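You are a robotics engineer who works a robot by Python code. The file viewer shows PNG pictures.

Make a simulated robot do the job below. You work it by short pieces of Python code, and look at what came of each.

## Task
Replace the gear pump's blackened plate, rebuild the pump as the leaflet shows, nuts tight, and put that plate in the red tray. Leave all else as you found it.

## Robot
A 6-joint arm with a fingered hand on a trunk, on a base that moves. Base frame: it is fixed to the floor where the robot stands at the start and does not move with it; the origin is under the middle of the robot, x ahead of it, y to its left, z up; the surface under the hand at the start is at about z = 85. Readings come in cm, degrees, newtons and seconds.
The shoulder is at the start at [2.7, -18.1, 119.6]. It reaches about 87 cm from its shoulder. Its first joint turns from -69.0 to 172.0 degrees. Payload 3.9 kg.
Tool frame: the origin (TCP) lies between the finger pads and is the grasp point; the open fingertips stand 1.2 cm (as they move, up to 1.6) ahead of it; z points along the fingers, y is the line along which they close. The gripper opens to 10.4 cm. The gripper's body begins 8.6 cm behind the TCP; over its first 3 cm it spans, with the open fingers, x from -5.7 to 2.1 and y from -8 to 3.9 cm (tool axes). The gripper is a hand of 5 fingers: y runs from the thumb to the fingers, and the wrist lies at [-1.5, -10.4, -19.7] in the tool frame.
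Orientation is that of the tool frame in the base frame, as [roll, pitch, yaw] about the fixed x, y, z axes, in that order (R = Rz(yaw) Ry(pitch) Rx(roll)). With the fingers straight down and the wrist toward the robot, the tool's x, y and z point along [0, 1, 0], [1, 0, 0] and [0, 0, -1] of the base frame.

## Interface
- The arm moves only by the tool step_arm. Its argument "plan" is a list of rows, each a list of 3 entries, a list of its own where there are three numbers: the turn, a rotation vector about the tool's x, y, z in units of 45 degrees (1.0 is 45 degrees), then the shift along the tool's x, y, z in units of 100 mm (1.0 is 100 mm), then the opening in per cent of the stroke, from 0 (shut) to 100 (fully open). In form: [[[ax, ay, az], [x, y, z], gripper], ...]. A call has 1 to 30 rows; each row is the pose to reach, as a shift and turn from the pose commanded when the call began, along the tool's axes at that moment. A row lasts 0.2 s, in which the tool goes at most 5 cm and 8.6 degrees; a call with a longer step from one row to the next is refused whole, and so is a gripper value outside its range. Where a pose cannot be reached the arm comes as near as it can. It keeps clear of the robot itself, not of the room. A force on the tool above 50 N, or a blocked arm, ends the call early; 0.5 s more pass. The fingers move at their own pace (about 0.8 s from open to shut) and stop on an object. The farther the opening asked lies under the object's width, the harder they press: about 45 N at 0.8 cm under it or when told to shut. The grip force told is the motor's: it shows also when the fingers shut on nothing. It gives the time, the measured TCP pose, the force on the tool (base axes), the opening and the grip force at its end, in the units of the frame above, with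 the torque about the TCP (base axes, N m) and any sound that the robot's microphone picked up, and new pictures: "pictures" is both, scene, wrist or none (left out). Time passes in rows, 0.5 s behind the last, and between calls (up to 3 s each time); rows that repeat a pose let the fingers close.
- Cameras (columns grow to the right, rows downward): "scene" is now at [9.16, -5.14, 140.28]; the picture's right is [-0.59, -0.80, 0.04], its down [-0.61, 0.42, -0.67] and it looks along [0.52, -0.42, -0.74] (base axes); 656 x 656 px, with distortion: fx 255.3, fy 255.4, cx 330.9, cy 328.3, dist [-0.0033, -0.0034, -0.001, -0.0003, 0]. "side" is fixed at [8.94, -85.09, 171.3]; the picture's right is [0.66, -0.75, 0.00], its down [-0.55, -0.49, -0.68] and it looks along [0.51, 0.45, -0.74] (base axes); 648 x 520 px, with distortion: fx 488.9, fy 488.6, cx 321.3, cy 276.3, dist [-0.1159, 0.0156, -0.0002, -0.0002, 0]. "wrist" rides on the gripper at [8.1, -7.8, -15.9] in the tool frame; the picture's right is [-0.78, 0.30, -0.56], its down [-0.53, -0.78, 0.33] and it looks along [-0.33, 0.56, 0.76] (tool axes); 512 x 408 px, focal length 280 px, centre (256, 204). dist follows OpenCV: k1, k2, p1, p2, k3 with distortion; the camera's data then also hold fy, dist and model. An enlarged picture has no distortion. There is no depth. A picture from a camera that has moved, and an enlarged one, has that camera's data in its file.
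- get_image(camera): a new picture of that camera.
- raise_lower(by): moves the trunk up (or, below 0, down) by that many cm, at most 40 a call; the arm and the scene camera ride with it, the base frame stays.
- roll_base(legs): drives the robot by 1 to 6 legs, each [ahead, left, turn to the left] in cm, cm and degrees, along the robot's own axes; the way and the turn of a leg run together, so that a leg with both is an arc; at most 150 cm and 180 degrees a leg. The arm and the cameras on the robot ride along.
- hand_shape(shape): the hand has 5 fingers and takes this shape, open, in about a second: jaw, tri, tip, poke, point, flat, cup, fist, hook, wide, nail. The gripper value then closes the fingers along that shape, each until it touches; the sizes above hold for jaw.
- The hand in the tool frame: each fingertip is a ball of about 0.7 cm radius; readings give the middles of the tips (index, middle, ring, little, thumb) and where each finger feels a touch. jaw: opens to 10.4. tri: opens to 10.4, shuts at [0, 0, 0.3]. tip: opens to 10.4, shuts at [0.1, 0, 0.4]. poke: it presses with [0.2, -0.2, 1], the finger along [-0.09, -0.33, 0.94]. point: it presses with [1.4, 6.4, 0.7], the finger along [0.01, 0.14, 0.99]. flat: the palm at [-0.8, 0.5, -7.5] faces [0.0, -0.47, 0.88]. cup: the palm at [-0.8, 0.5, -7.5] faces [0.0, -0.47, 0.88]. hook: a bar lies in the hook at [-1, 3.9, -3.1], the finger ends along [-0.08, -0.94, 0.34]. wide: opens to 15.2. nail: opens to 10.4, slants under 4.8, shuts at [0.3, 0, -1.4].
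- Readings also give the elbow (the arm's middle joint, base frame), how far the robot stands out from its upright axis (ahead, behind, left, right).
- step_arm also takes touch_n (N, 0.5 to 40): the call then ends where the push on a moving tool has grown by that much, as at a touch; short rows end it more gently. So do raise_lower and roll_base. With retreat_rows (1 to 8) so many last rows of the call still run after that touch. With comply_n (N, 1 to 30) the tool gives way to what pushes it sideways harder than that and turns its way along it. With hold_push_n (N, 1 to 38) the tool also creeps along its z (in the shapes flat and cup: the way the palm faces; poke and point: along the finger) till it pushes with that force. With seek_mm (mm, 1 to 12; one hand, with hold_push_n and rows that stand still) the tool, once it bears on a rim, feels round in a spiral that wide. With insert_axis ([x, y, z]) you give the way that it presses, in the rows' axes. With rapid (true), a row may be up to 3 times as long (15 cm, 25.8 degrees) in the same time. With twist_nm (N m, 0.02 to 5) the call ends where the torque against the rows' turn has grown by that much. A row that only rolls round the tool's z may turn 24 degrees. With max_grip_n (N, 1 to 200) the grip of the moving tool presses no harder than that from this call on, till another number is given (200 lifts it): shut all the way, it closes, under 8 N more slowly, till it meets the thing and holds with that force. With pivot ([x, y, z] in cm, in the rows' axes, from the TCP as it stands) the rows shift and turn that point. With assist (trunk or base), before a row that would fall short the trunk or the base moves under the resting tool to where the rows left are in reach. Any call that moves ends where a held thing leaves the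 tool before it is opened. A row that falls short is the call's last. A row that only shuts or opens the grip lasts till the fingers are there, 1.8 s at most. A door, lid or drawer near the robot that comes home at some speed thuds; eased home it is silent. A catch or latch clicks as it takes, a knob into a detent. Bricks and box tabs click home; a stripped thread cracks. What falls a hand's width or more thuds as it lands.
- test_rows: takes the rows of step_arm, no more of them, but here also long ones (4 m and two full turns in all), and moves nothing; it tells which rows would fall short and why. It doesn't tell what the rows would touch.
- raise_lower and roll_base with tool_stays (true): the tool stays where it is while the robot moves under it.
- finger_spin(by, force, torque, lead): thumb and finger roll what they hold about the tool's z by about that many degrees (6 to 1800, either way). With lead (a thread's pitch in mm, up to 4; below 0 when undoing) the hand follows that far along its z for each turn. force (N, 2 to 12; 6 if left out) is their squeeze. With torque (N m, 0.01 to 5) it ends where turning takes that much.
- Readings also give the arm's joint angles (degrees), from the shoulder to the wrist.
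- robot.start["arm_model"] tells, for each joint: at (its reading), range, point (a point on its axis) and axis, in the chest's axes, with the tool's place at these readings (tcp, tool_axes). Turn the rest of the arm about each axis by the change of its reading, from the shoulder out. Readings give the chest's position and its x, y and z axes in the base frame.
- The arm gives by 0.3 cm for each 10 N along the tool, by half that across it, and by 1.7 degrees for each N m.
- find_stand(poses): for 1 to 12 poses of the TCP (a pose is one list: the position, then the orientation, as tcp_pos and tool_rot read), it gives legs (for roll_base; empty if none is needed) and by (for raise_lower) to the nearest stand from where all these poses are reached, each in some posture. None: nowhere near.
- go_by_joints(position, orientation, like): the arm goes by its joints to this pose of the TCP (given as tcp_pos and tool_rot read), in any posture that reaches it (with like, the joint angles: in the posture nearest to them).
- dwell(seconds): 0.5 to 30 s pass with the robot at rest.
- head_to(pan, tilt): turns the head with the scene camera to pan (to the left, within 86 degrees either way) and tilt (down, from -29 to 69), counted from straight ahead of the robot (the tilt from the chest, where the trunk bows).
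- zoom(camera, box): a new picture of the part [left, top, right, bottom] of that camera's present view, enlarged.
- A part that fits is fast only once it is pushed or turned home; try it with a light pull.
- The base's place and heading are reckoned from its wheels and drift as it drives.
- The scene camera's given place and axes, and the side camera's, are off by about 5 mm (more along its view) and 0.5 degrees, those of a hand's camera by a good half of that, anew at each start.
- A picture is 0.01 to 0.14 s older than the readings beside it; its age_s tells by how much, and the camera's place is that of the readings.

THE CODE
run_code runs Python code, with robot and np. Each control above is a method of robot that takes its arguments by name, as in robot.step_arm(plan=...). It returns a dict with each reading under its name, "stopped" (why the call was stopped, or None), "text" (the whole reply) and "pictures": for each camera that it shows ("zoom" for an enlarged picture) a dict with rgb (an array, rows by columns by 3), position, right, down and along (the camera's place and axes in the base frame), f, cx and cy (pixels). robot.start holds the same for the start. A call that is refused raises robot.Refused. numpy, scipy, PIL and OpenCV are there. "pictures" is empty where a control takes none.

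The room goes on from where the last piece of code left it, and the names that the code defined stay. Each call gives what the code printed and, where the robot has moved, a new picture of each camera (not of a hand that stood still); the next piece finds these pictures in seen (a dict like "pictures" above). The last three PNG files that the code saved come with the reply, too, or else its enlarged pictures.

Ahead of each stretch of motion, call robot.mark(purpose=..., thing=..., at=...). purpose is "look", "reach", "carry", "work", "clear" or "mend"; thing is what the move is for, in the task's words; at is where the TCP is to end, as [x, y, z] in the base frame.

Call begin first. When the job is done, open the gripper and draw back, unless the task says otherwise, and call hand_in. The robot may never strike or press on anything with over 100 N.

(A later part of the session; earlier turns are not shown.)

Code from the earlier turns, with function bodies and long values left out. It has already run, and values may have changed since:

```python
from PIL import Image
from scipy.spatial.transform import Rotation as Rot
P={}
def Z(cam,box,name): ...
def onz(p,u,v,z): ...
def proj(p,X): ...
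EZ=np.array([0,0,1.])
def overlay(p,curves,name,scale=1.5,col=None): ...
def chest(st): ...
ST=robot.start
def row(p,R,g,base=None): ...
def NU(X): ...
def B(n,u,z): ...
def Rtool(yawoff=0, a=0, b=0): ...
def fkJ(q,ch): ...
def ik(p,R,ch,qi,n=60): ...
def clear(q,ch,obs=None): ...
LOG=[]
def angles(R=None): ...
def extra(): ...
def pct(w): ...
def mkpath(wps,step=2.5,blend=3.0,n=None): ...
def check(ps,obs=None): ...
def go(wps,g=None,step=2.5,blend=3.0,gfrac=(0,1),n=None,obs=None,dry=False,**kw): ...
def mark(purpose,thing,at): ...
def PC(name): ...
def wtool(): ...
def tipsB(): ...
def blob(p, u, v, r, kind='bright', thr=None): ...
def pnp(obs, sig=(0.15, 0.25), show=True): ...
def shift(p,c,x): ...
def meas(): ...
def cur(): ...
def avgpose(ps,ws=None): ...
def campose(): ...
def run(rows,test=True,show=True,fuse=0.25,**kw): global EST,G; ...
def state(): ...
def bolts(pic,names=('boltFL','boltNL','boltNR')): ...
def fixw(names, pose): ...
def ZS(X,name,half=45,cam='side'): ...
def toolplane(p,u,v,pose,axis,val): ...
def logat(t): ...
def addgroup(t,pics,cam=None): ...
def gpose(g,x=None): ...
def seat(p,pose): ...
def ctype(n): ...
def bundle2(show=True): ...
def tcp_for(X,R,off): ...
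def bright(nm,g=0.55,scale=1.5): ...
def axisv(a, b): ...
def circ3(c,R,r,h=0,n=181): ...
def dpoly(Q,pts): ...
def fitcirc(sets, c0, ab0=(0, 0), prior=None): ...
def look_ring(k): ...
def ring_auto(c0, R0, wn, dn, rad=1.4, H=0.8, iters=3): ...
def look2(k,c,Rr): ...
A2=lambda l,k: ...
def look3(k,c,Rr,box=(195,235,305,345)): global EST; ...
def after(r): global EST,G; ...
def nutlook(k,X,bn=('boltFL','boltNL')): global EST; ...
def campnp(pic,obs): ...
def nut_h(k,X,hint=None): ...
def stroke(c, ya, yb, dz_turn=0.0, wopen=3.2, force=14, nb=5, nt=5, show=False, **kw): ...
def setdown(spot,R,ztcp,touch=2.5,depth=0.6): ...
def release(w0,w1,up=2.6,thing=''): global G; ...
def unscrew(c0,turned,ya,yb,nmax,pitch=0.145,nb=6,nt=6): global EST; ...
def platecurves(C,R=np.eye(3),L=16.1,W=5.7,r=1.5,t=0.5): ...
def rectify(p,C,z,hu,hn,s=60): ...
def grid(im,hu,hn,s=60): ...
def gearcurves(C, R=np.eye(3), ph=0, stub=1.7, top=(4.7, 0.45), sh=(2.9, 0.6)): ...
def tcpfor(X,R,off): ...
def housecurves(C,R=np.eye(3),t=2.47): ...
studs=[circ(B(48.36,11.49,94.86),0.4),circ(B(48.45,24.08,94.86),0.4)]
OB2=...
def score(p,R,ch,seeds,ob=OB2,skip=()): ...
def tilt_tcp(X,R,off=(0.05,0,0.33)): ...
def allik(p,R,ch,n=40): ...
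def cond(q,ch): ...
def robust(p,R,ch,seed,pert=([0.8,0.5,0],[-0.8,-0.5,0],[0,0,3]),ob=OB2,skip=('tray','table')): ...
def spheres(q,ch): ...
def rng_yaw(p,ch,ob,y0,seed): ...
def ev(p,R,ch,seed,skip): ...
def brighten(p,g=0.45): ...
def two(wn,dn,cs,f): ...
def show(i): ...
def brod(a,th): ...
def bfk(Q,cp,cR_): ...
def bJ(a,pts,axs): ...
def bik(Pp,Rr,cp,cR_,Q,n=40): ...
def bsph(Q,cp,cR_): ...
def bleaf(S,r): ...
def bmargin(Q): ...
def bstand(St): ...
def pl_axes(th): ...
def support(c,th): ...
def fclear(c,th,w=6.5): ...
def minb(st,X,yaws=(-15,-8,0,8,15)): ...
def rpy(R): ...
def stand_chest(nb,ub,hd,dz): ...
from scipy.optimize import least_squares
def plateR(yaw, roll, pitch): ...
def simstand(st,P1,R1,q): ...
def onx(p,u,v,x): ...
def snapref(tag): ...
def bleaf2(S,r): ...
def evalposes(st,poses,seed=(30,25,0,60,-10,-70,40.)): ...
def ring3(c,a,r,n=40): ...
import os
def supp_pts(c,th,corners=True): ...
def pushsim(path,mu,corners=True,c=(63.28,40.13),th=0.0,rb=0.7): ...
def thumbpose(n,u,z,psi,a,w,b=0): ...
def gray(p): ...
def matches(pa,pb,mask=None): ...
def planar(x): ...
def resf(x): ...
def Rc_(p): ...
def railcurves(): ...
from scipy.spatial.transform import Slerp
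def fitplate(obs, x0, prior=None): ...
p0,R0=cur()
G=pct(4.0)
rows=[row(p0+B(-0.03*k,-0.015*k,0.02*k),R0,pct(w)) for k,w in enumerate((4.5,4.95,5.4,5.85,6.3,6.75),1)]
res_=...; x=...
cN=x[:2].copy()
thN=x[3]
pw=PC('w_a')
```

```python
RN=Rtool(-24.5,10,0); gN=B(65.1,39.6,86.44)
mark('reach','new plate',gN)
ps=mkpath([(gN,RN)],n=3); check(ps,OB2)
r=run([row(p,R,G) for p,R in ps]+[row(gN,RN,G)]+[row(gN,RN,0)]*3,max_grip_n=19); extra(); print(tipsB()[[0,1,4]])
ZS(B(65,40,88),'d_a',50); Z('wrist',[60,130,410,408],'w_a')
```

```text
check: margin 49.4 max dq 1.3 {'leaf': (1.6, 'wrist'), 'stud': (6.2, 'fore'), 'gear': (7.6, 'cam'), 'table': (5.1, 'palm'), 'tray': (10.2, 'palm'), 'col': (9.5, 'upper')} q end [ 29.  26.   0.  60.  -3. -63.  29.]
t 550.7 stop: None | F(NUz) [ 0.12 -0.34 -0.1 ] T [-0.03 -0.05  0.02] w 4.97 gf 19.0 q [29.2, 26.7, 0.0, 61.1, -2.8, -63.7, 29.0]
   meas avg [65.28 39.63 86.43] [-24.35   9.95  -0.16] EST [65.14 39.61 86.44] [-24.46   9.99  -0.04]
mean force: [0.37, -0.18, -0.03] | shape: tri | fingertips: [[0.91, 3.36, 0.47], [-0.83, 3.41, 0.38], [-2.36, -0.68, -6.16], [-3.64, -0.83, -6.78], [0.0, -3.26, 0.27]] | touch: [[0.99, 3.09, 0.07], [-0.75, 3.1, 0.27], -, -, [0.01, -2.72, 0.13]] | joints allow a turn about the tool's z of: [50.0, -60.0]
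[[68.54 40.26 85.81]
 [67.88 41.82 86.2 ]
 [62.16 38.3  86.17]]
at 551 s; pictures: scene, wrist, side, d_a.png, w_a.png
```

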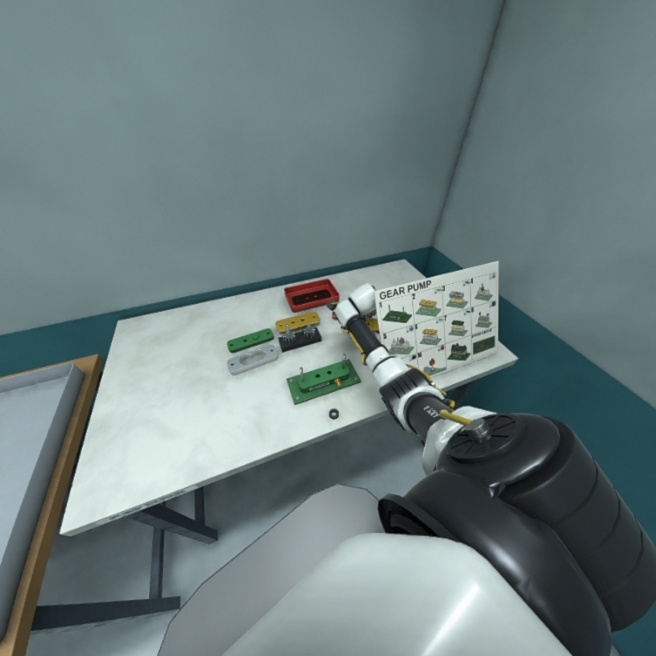

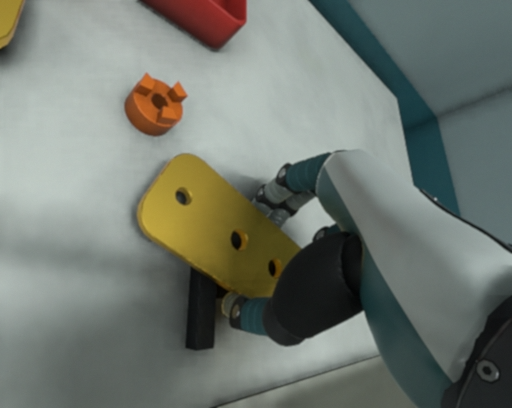

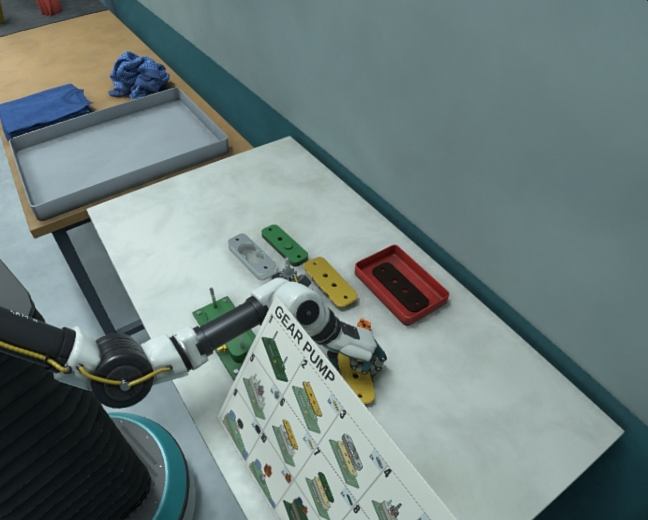

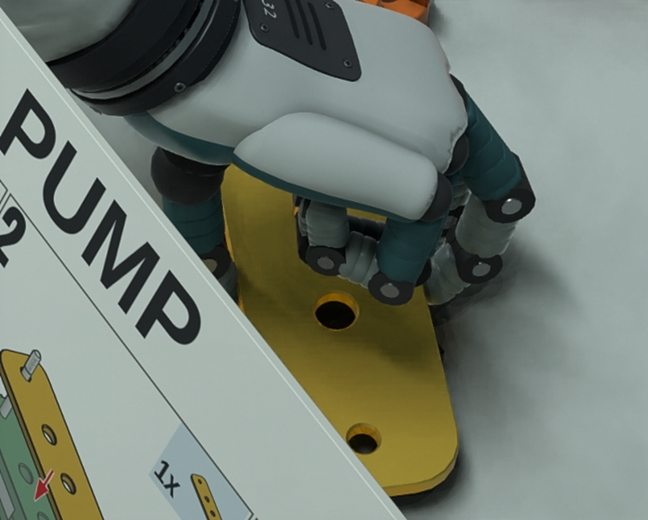

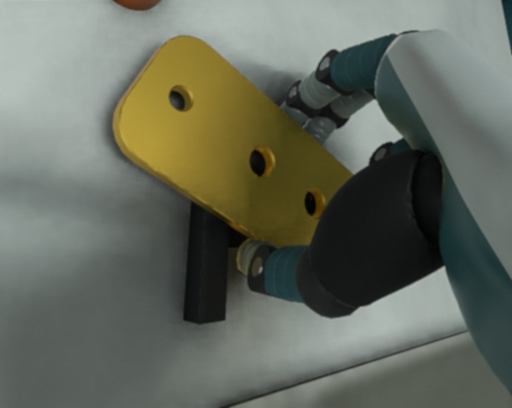

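```python
p0,R0=cur(); mark('carry','new plate',B(48.4,17.8,90))
tg=(p0+B(0.45,-0.2,1.35),Rtool(-26,11,0))
ps=[(p0+B(0.45*t*t,-0.2*t*t,1.35*t),Slerp([0,1],Rot.from_matrix([R0,tg[1]]))(t*t).as_matrix()) for t in (0.04,0.12,0.26,0.45,0.68,0.88,1)]; check(ps,OB2)
r=run([row(p,R,0) for p,R in ps],touch_n=10); extra(); print(tipsB()[[0,1,4]])
ZS(B(65,40,88),'d_a',50); Z('wrist',[60,130,410,408],'w_a')
```

```text
check: margin 48.7 max dq 0.8 {'leaf': (1.5, 'wrist'), 'stud': (6.2, 'fore'), 'gear': (7.6, 'cam'), 'table': (5.2, 'palm'), 'tray': (10.2, 'palm'), 'col': (9.5, 'upper')} q end [ 31.  26.   0.  60.  -6. -66.  30.]
t 552.5 stop: None | F(NUz) [-1.38 -0.15 -5.  ] T [-0.   -0.01 -0.01] w 4.91 gf 18.8 q [30.7, 26.2, 0.0, 61.6, -4.9, -66.4, 29.8]
   meas avg [65.58 39.47 87.89] [-25.87  10.92  -0.07] EST [65.59 39.41 87.79] [-26.  11.  -0.]
shape: tri | fingertips: [[0.93, 3.32, 0.4], [-0.83, 3.41, 0.38], [-2.49, -0.52, -6.48], [-3.71, -0.59, -7.06], [0.0, -3.26, 0.27]] | touch: [[0.88, 3.02, 0.03], [-0.81, 2.94, 0.39], -, -, [0.01, -2.81, 0.28]] | joints allow a turn about the tool's z of: [50.0, -70.0]
[[68.95 40.11 87.22]
 [68.27 41.7  87.57]
 [62.64 38.02 87.52]]
at 553 s; pictures: scene, wrist, side, d_a.png, w_a.png
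```

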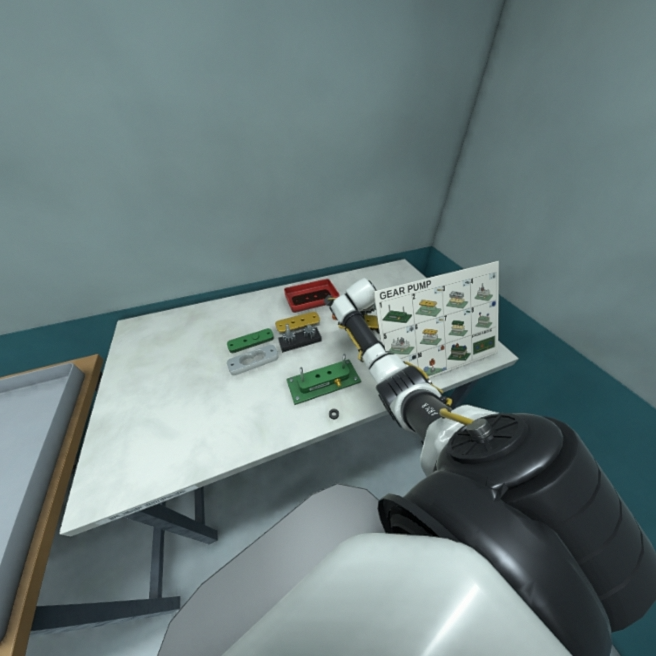

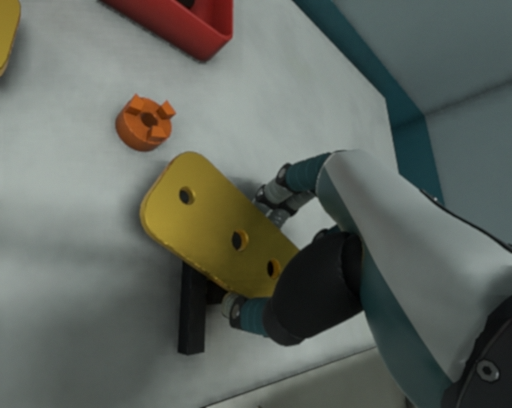

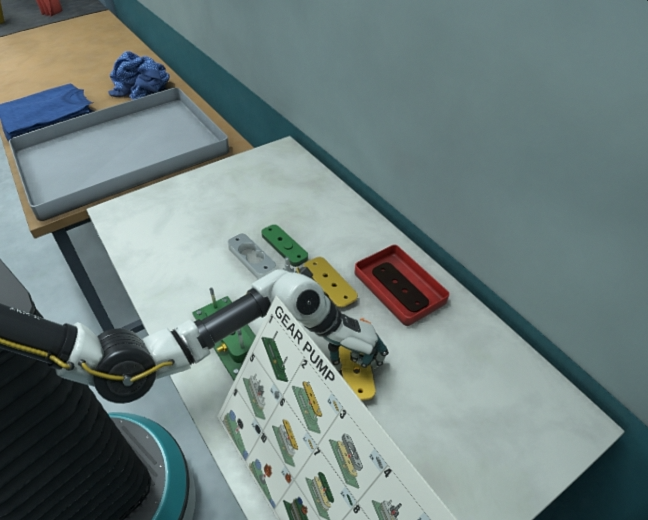

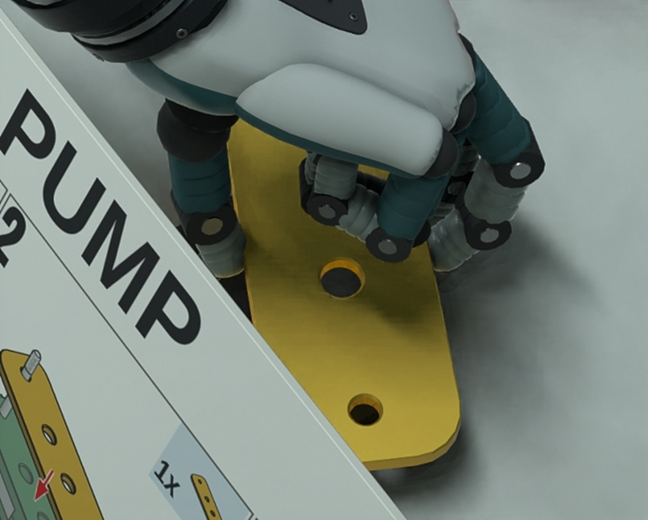

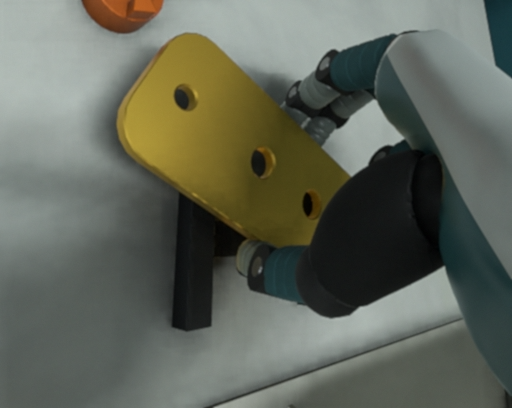

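```python
def holefit(pic,uv,rad,dark=True):
    return np.array(uv,float)
pose=avgpose([cur(),meas(),campose()]); fixw(['w_a'],pose)
x,res_=fitplate([('w_a',(0,-6.3,0),(186,97)),('w_a',(0,-1.8,0),(263,162)),('w_a',(0,1.8,0),(314,205.5)),('d_a',(0,1.8,0),(342.5,278.5)),('d_a',(0,6.3,0),(366,409.5))],[65.6,39.4,88,-26,0,0],np.array([0,0,0,0,10.,0]))
print(x,res_); pt,Rt=pose; print('in tool',Rt.T@(B(*x[:3])-pt))
two('w_a','d_a',platecurves(B(*x[:3]),plateR(*x[3:])),'b_ov.png')
```

```text
[ 65.74  39.48  88.27 -26.77  -0.    -0.99] [-0.3  0.6  1.  -0.6  0.3 -3.1 -1.5  1.  -0.4 -0.1  0.   0.   0.  -0.  -0.  -0. ]
in tool [-0.03  0.16 -0.41]
at 553 s; pictures: b_ov.png
```

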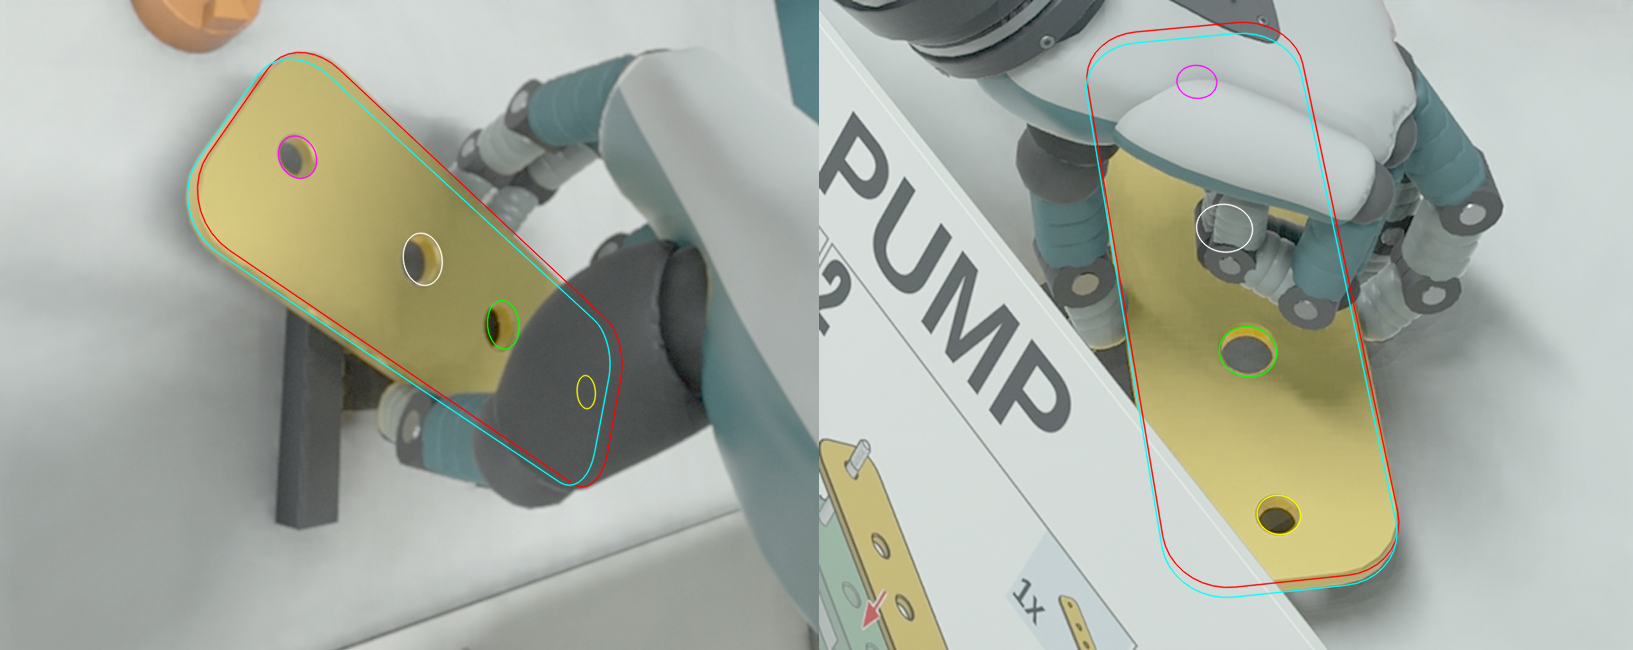

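```python
Rrel=Rt.T@plateR(*x[3:]); offP=Rt.T@(B(*x[:3])-pt)      # plate frame in tool
RP=plateR(0.4,0,0)@Rrel.T; print(angles(RP))
hov=tcpfor(B(48.40,17.79,96.35),RP,offP); print(NU(hov))
wps=[(B(67.3,37.3,90.6),Rtool(-26,12,0)),(B(66,28,96.3),Rtool(-17,12,0)),(B(56,20,97.6),Rtool(-4,12,0)),(hov+[0,0,1.2],RP),(hov,RP)]
ps=go(wps,obs=OB2,dry=True,step=2.3); Q,e,lf,wh,cd,mg=evalposes((-0.2,0.35,0,10),ps); print(np.round(lf,1),np.round(cd,1))
for z in (89.1,92,96):
    X=hov*[1,1,0]+[0,0,z]; q,e=ik(X,RP,chest(ST),np.array([0,11,0,120,0,-85,18.])); print(z,np.round(q),round(cond(q,chest(ST)),1),clear(q,chest(ST),OB2))
print(robot.test_rows(plan=[row(p,R,0) for p,R in wps]+[row(hov*[1,1,0]+[0,0,89],RP,0)])['text'][:300])
```

```text
[ 1.26 11.94 -0.06]
[48.24 17.84 95.94]
check: margin 19.0 max dq 5.6 {'leaf': (1.7, 'wrist'), 'stud': (6.9, 'fore'), 'gear': (8.4, 'cam'), 'table': (6.6, 'palm'), 'tray': (9.9, 'palm'), 'col': (-4.7, 'elbow')} q end [  8.  -0.   0. 121. -18. -94.   2.]
every row is in reach
[ 1.7  1.8  2.   2.3  2.8  3.1  3.6  4.4  5.5  6.8  7.4  7.7  8.   8.2  8.8  9.6 10.3 10.5 10.7 11.  11.2 11.4 11.4 11.5 11.5] [ 8.   8.   7.9  7.9  7.9  8.2  8.7  9.   9.4  9.7 10.  10.2 10.1  9.9  9.6  9.2  8.9  8.5  8.1  7.8  7.5  7.3  7.3  7.4  7.5]
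89.1 [  2.  -0.   0. 114. -18. -81.   7.] 8.6 {'leaf': (11.9, 'palm'), 'stud': (2.2, 'palm'), 'gear': (9.1, 'palm'), 'table': (7.8, 'palm'), 'tray': (27.0, 'palm'), 'col': (-4.8, 'elbow')}
92 [  4.  -0.   0. 117. -18. -86.   5.] 8.1 {'leaf': (11.7, 'palm'), 'stud': (3.8, 'palm'), 'gear': (9.6, 'palm'), 'table': (10.7, 'palm'), 'tray': (27.8, 'palm'), 'col': (-4.8, 'elbow')}
96 [  8.  -0.   0. 121. -18. -94.   2.] 7.4 {'leaf': (11.5, 'palm'), 'stud': (7.1, 'palm'), 'gear': (11.3, 'palm'), 'table': (14.7, 'palm'), 'tray': (29.3, 'palm'), 'col': (-4.7, 'elbow')}
every row is in reach
fingertips at the last pose, as now bent (base frame): [[45.4, -29.7, 88.4], [45.1, -31.3, 88.8], [41.3, -30.6, 95.9], [40.9, -31.6, 96.7], [38.8, -29.0, 88.7]]
at 553 s; pictures: scene, wrist, side
```

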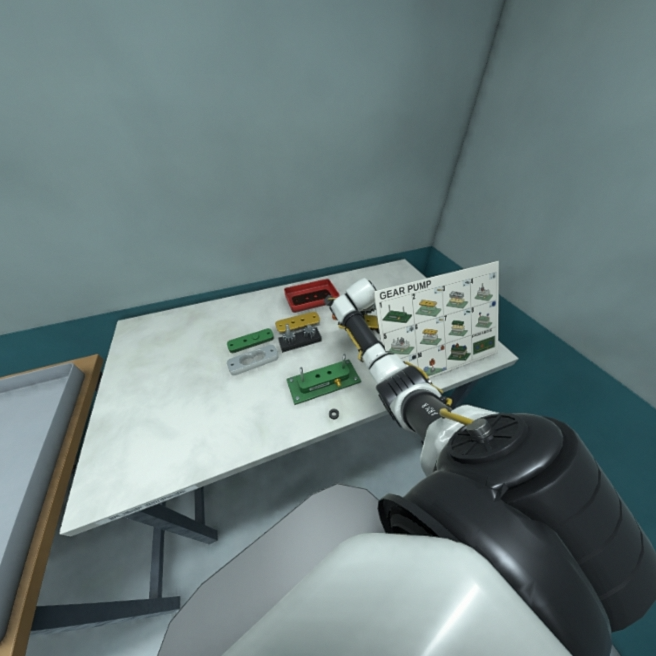

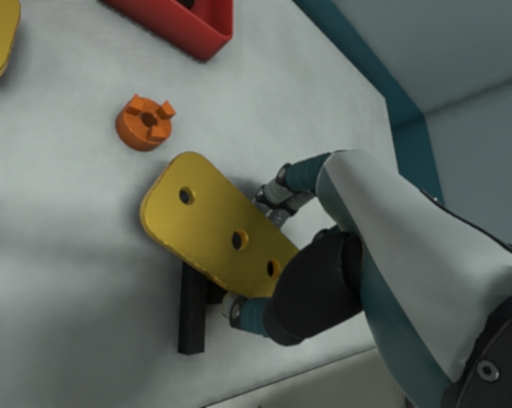

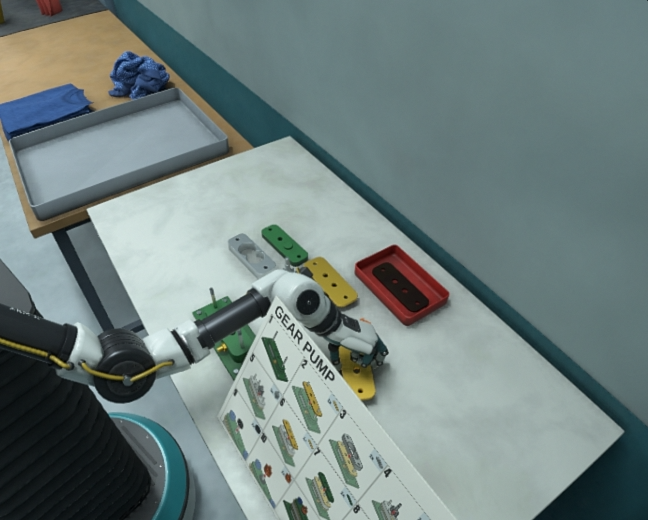

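```python
v=[(clear(np.array(r['joint angles']),chest(r),OB2)['col'][0],i,r['joint angles'],r['elbow'],r['ft_force']) for i,r in enumerate(LOG) if i>1]
for t in sorted(v)[:4]: print(t)
for a in (12,14,16,18,22):
    X=hov*[1,1,0]+[0,0,92]; R=Rtool(1.2,a,0); q,e=ik(X,R,chest(ST),np.array([0,11,0,120,0,-85,18.]))
    print(a,np.round(q),clear(q,chest(ST),OB2)['col'],np.round(fkJ(q,chest(ST))[2][3],1),robot.test_rows(plan=[row(p,R_,0) for p,R_ in wps]+[row(X,R,0)])['text'].split('\n')[0][:200])
```

```text
(-5.0, 38, [8.2, -1.1, 0.0, 123.6, -4.1, -94.2, 3.0], [8.6, -17.64, 97.31], [-0.4, 0.6, 0.4])
(-4.3, 36, [13.2, -1.4, 0.0, 126.3, -4.3, -102.2, 2.5], [11.48, -17.42, 98.17], [-0.1, 0.6, 0.1])
(-4.3, 37, [13.2, -1.4, 0.0, 126.3, -4.3, -102.2, 2.5], [11.48, -17.42, 98.17], [-0.6, 0.1, 0.2])
(-4.3, 40, [8.0, 0.2, 0.0, 123.7, -1.5, -94.3, 2.2], [8.66, -18.26, 97.06], [-0.6, -0.8, -0.4])
12 [  4.  -0.   0. 117. -18. -86.   5.] (-4.9, 'elbow') [  6.  -18.6  96.9] every row is in reach
14 [  5.  -2.   0. 117. -21. -86.   3.] (-5.8, 'elbow') [  6.2 -17.7  97. ] every row is in reach
16 [  5.  -4.   0. 116. -24. -85.   2.] (-6.0, 'elbow') [  6.3 -16.8  97.1] every row is in reach
18 [  5.  -5.   0. 115. -27. -84.   1.] (-6.0, 'elbow') [  6.4 -16.   97.1] would fall short: row 6 (row 6: the arm would meet the robot's body; short by 0.7 cm and 1.0 degrees; the last pose is in reach with the trunk moved by -10.0 cm; with assist the robot looks for a plac
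22 [  5.  -7.   0. 113. -33. -82.  -1.] (-6.0, 'elbow') [  6.5 -14.6  97.3] would fall short: row 6 (row 6: the arm would meet the robot's body; short by 2.1 cm and 5.0 degrees; the last pose is in reach with the trunk moved by -10.0 cm; with assist the robot looks for a plac
at 553 s; pictures: scene, wrist, side
```

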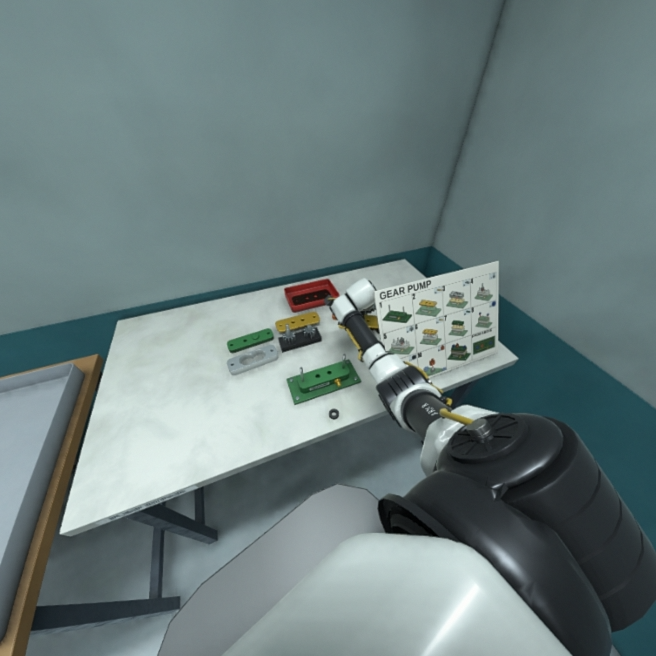

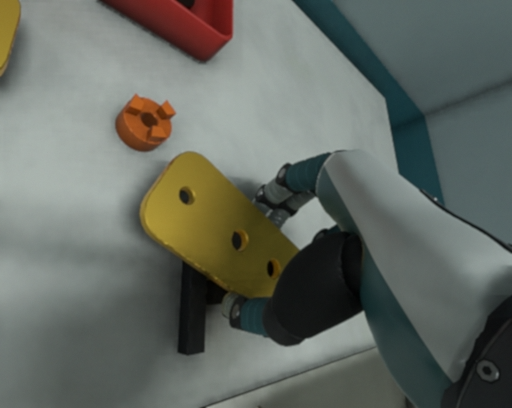

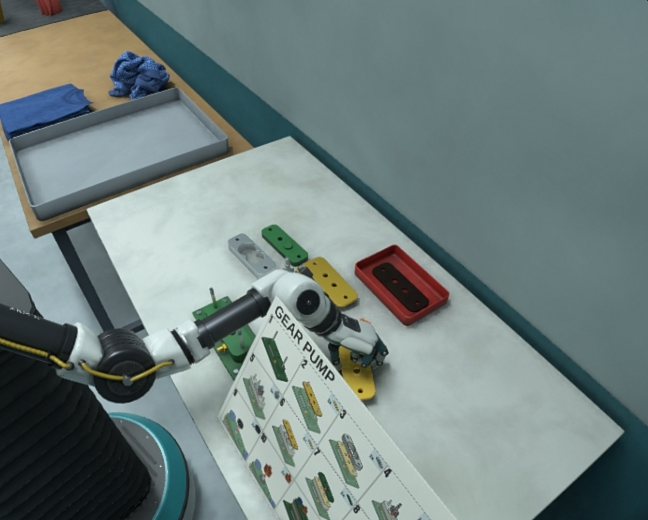

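```python
mark('carry','new plate',hov*[1,1,0]+[0,0,89.1])
r=go(wps,obs=OB2,step=2.3); extra()
Z('wrist',[20,110,340,365],'w_a'); ZS(B(48.4,17.8,94),'d_a',45); ZS(B(48.4,17.8,94),'s_a',45,'scene')
```

```text
check: margin 19.0 max dq 5.6 {'leaf': (1.7, 'wrist'), 'stud': (6.9, 'fore'), 'gear': (8.4, 'cam'), 'table': (6.6, 'palm'), 'tray': (9.9, 'palm'), 'col': (-4.7, 'elbow')} q end [  8.  -0.   0. 121. -18. -94.   2.]
t 558.4 stop: None | F(NUz) [ 0.88  0.18 -4.3 ] T [-0.02  0.01  0.  ] w 4.86 gf 18.4 q [8.0, 0.0, 0.0, 122.0, -17.8, -94.2, 2.5]
   meas avg [48.24 17.99 96.  ] [ 1.3  12.02  0.  ] EST [48.24 17.84 95.94] [ 1.26 11.94 -0.06]
shape: tri | fingertips: [[0.93, 3.32, 0.4], [-0.83, 3.41, 0.38], [-2.49, -0.52, -6.48], [-3.71, -0.59, -7.06], [0.12, -3.26, 0.27]] | touch: [[0.92, 2.99, -0.11], [-0.82, 2.99, 0.41], -, -, [0.11, -2.77, 0.32]] | joints allow a turn about the tool's z of: [20.0, -90.0]
at 558 s; pictures: scene, wrist, side, w_a.png, d_a.png, s_a.png
```

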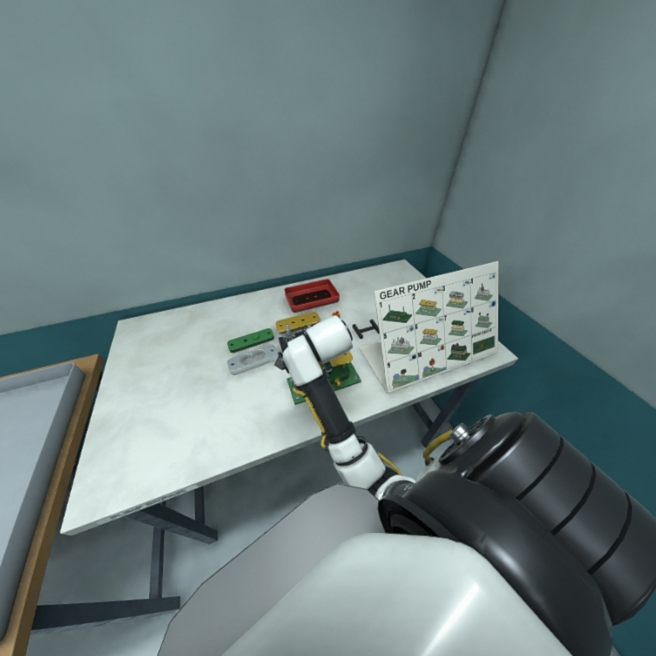

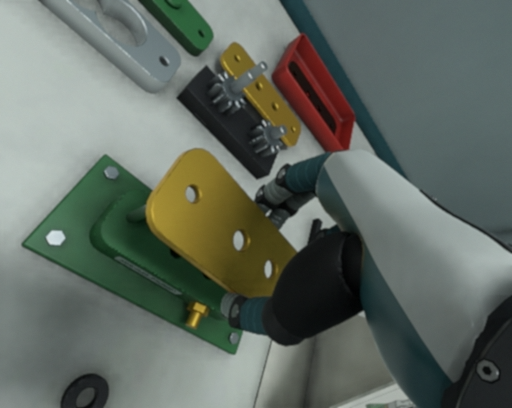

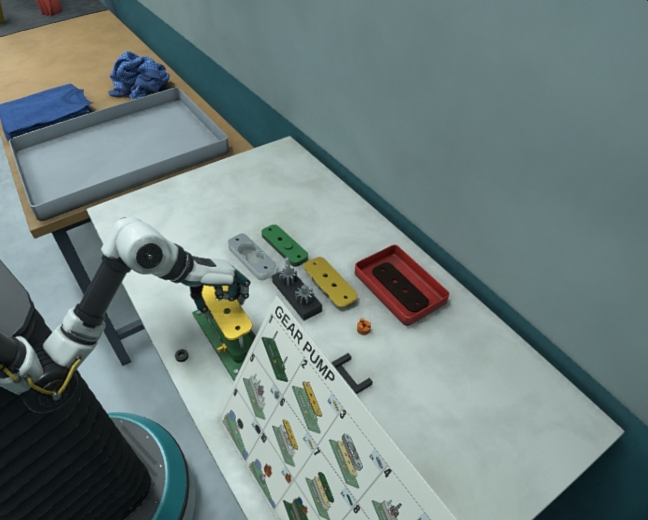

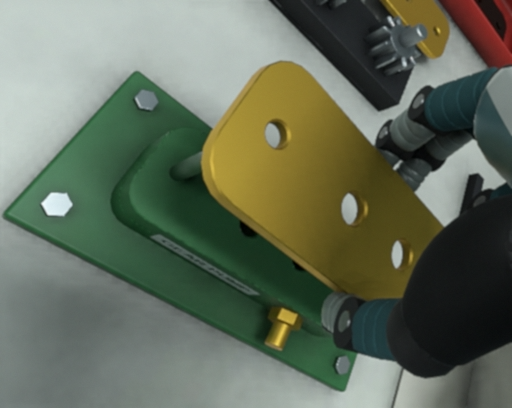

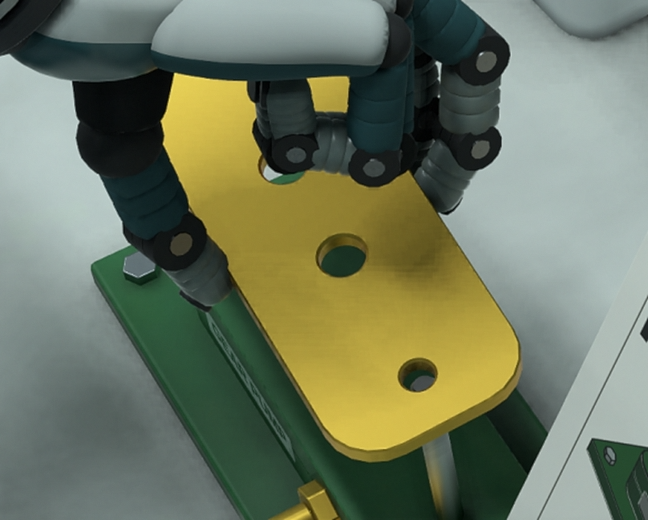

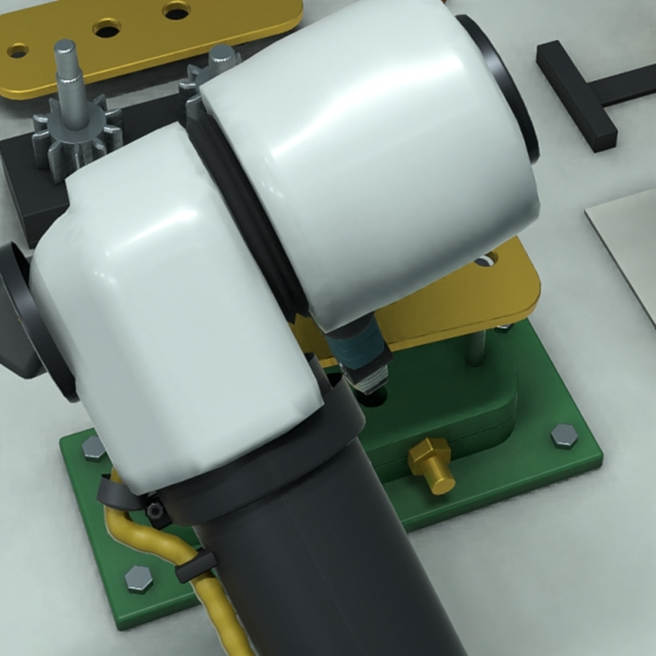

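```python
ob=bolts('w_a'); pn=pnp(ob); fixw(['w_a'],pn[:2])
ZS(B(48.45,24.1,95.6),'d_b',14); ZS(B(48.45,24.1,95.6),'s_b',12,'scene'); Z('wrist',[160,165,250,237],'w_b'); fixw(['w_b'],pn[:2])
x,res_=fitplate([('w_a',(0,-6.3,0),(278.5,134)),('w_a',(0,-1.8,0),(354,208.5)),('w_a',(0,1.8,0),(401.5,254.5)),('d_a',(0,1.8,0),(342.5,255)),('d_a',(0,6.3,0),(418,375))],[48.4,17.8,96.3,0,0,0],np.array([0,0,0,0,10.,0]))
print(x,res_)
def multi(names,cs,f,H=520,g=0.6):
    ims=[]
    for nm in names:
        p=brighten(PC(nm),g); overlay(p,cs,'t.png',H/p['rgb'].shape[0]); ims.append(np.array(Image.open('t.png'))[:H-2])
    Image.fromarray(np.hstack(ims)).save(f); os.remove('t.png')
    for nm in names:
        if os.path.exists(nm+'.png'): os.remove(nm+'.png')
cs=platecurves(B(*x[:3]),plateR(*x[3:]))+studs
multi(['w_b','d_b','s_b'],cs,'b_ov.png'); two('w_a','d_a',cs,'c_ov.png')
```

```text
pnp [48.25 18.   96.03] [ 1.35 12.02 -0.08] by cam [48.28 17.99 95.98] read [48.24 17.84 95.94] res [ 0.   -0.01 -0.    0.01  0.   -0.  ]
[48.29 17.9  96.39  0.2   0.   -7.25] [-0.3  0.   0.5 -0.2  0.  -0.4 -0.2  0.2  0.   0.1 -0.   0.   0.   0.   0.  -0. ]
at 558 s; pictures: b_ov.png, c_ov.png
```

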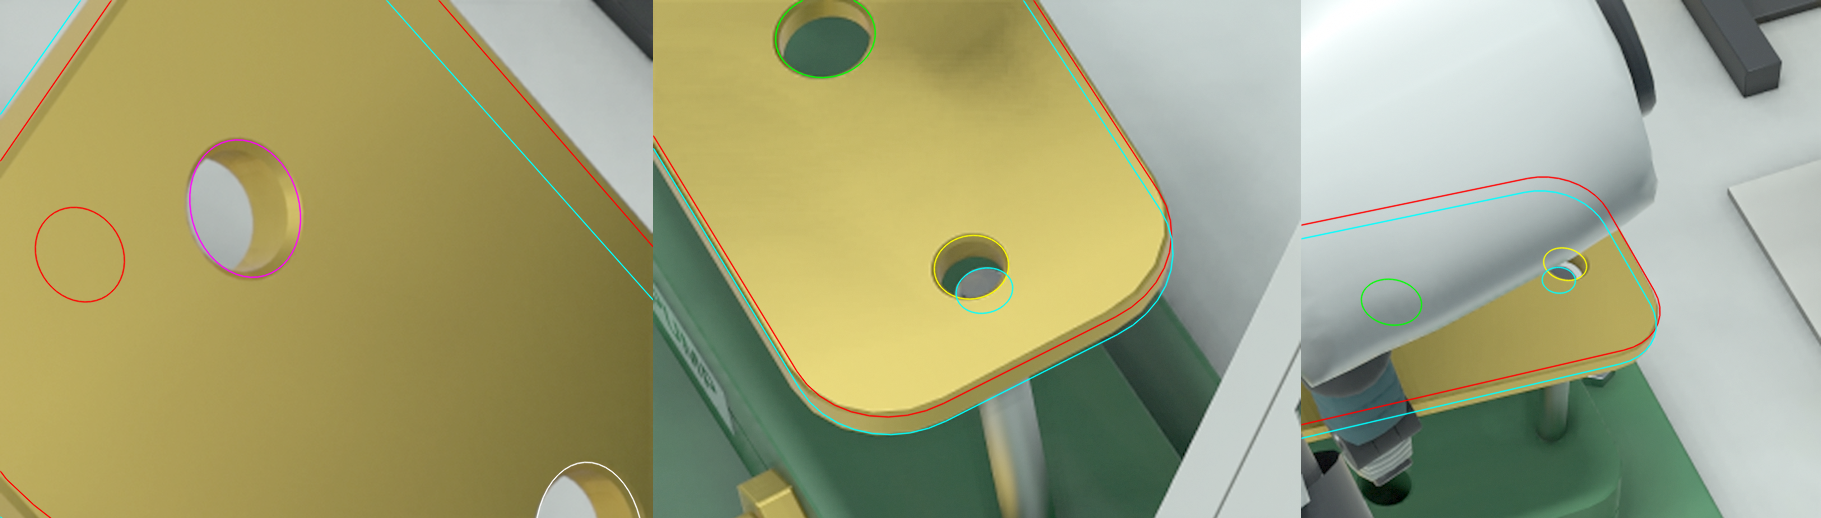

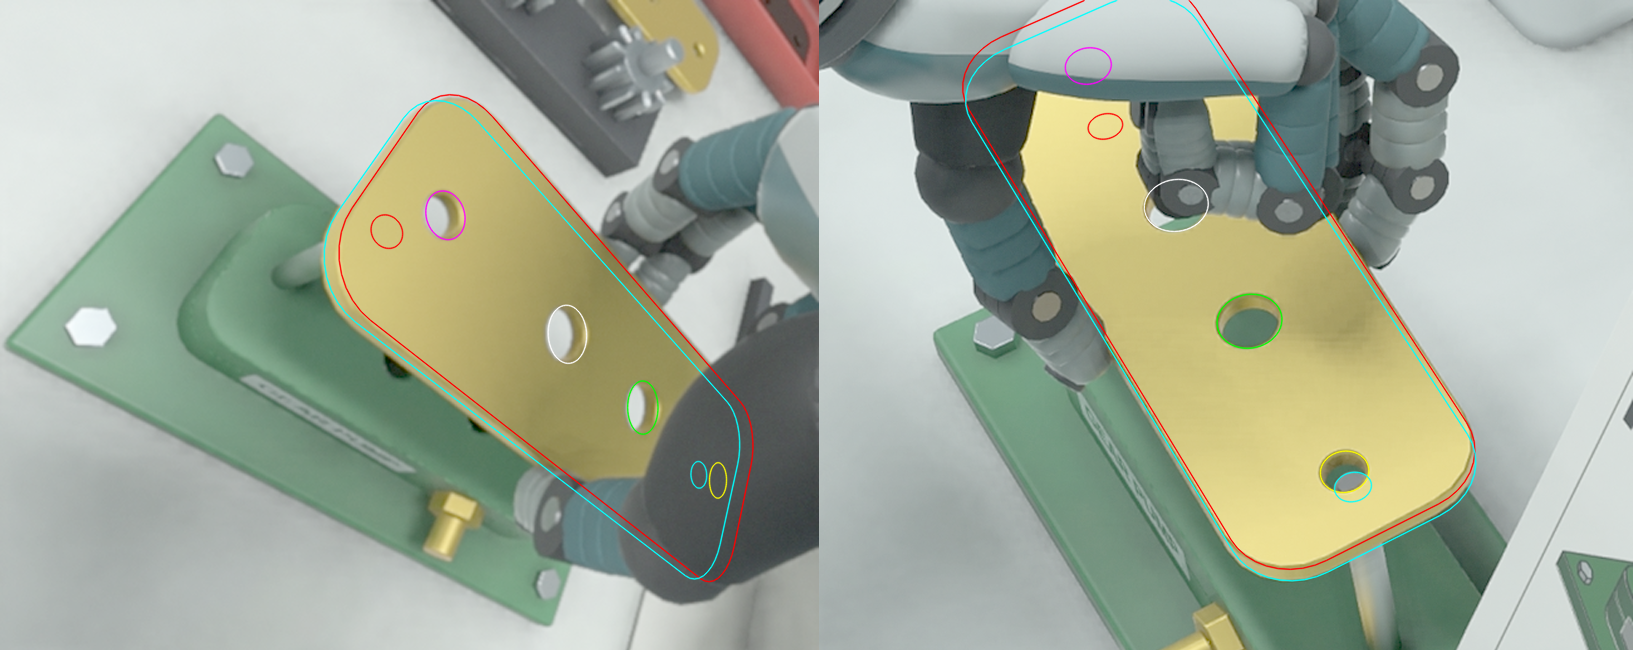

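```python
def delta_target(x,xt):
    # move so that the part goes from pose x to pose xt (centre NUz + yaw, roll, pitch)
    Rd=plateR(*xt[3:])@plateR(*x[3:]).T; p0,R0=cur(); ptrue=pn[0]
    newp=B(*xt[:3])+Rd@(ptrue-B(*x[:3])); return (p0+(newp-ptrue),Rd@R0)
t1=delta_target(x,[48.405,17.825,96.15,0.4,0,-4.6]); t2=(t1[0]-[0,0,0.62],t1[1])
print(NU(t1[0]),angles(t1[1]))
mark('carry','new plate',t2[0]*[1,1,0]+[0,0,89.1])
p0,R0=cur(); sl=Slerp([0,1],Rot.from_matrix([R0,t1[1]]))
rows=[row(p0+(t1[0]-p0)*t,sl(t).as_matrix(),0) for t in (0.5,1)]+[row(t1[0]-[0,0,dz],t1[1],0) for dz in (0.15,0.35,0.52,0.62)]
r=run(rows,touch_n=4); extra()
def look_plate():
    global pn
    Z('wrist',[20,110,340,365],'w_a'); ZS(B(48.4,17.8,94),'d_a',45)
    pn=pnp(bolts('w_a')); fixw(['w_a'],pn[:2])
look_plate()
ZS(B(48.45,24.1,95.0),'d_b',14); ZS(B(48.45,24.1,95.0),'s_b',12,'scene'); Z('wrist',[150,165,240,237],'w_b'); fixw(['w_b'],pn[:2])
cs=platecurves(B(48.405,17.825,95.53),plateR(0.4,0,-4.6))+studs
multi(['w_b','d_b','s_b'],cs,'b_ov.png')
```

```text
[48.36 17.78 95.7 ] [ 1.47 14.58 -0.11]
t 560.0 stop: None | F(NUz) [-0.3  -0.34 -3.8 ] T [-0.04  0.   -0.01] w 4.85 gf 19.3 q [7.6, -1.9, 0.0, 120.1, -21.0, -91.8, 0.5]
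   meas avg [48.33 17.98 95.02] [ 1.78 14.41 -0.15] EST [48.36 17.78 95.08] [ 1.47 14.58 -0.11]
shape: tri | fingertips: [[0.93, 3.32, 0.4], [-0.92, 3.42, 0.41], [-2.49, -0.52, -6.48], [-3.71, -0.59, -7.06], [-0.02, -3.3, 0.29]] | touch: [[0.83, 3.0, -0.07], [-0.9, 3.03, 0.4], -, -, [0.0, -2.86, 0.27]] | joints allow a turn about the tool's z of: [0.0, -80.0]
pnp [48.35 17.9  95.11] [ 1.89 14.36 -0.2 ] by cam [48.38 18.03 95.06] read [48.36 17.78 95.08] res [-0.   -0.01 -0.    0.01  0.   -0.  ]
at 560 s; pictures: scene, wrist, side, w_a.png, d_a.png, b_ov.png
```

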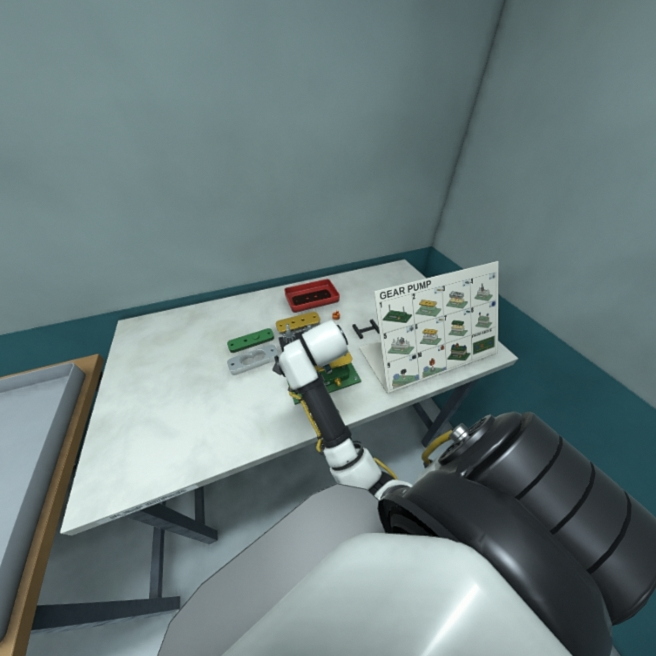

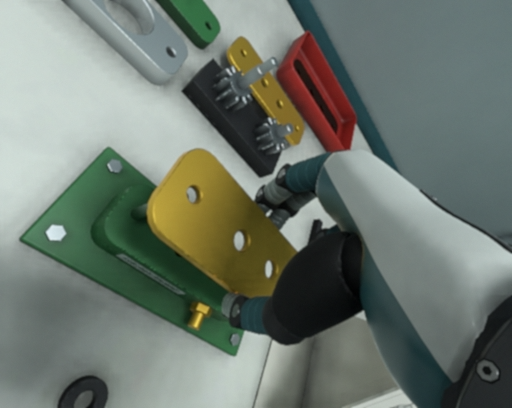

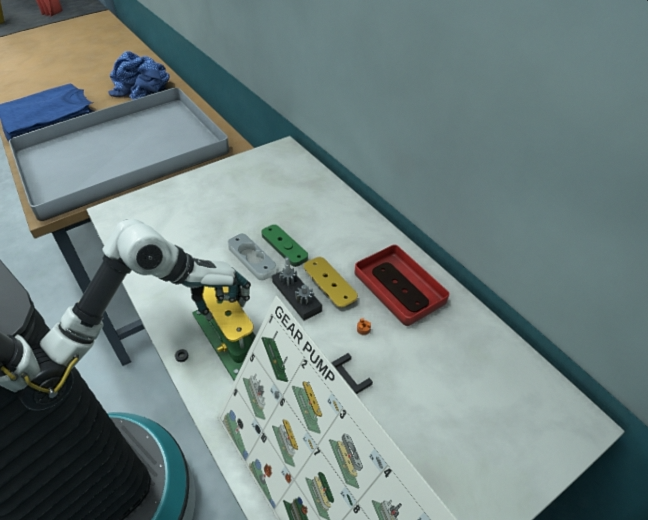

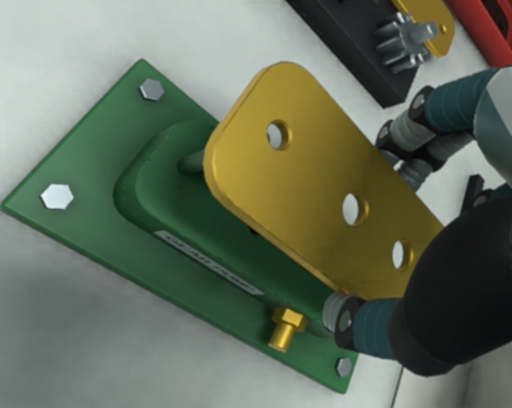

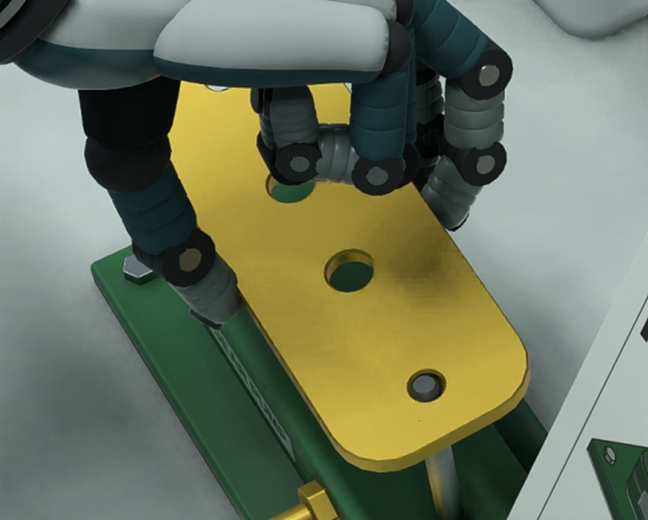

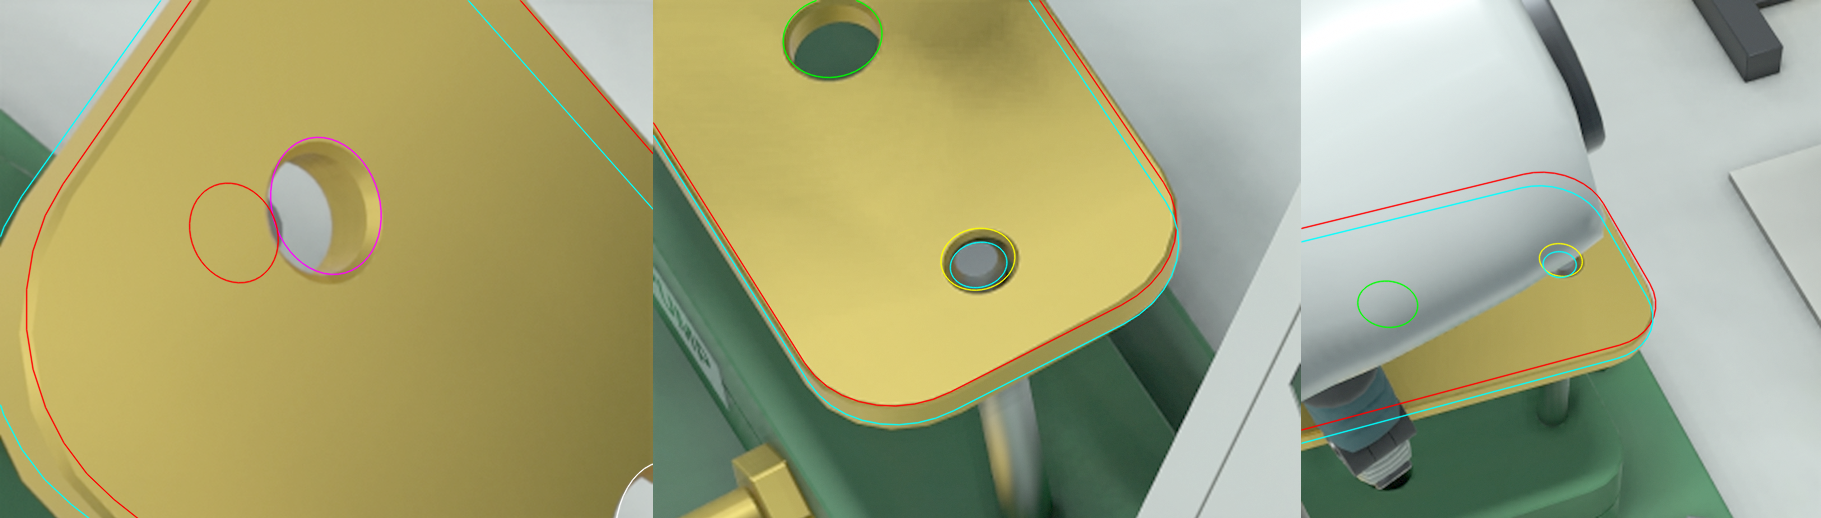

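```python
p0,R0=cur(); R1=Rot.from_rotvec(EZ*np.radians(-0.3)).as_matrix()@R0
rows=[row(p0+B(0.02,0,-dz),R1,0) for dz in (0.15,0.35,0.55,0.75,1.0,1.25,1.5)]
r=run(rows,comply_n=2,touch_n=4); extra(); look_plate()
```

```text
t 561.7 stop: None | F(NUz) [ 0.51 -0.03 -4.  ] T [-0.05 -0.02 -0.04] w 4.85 gf 18.6 q [6.3, -2.0, 0.0, 118.3, -21.3, -89.1, 1.9]
   meas avg [48.3  17.89 93.63] [ 1.3  14.36 -0.19] EST [48.3  17.89 93.63] [ 1.3  14.36 -0.19]
shape: tri | fingertips: [[0.93, 3.32, 0.4], [-0.92, 3.42, 0.41], [-2.49, -0.52, -6.48], [-3.71, -0.59, -7.06], [-0.02, -3.3, 0.29]] | touch: [[0.8, 3.01, -0.18], [-0.9, 3.04, 0.42], -, -, [0.03, -2.84, 0.35]] | joints allow a turn about the tool's z of: [0.0, -90.0]
pnp [48.39 17.87 93.62] [ 1.36 14.39 -0.15] by cam [48.36 17.87 93.57] read [48.3  17.89 93.63] res [-0.   -0.01  0.    0.   -0.    0.  ]
at 562 s; pictures: scene, wrist, side, w_a.png, d_a.png
```

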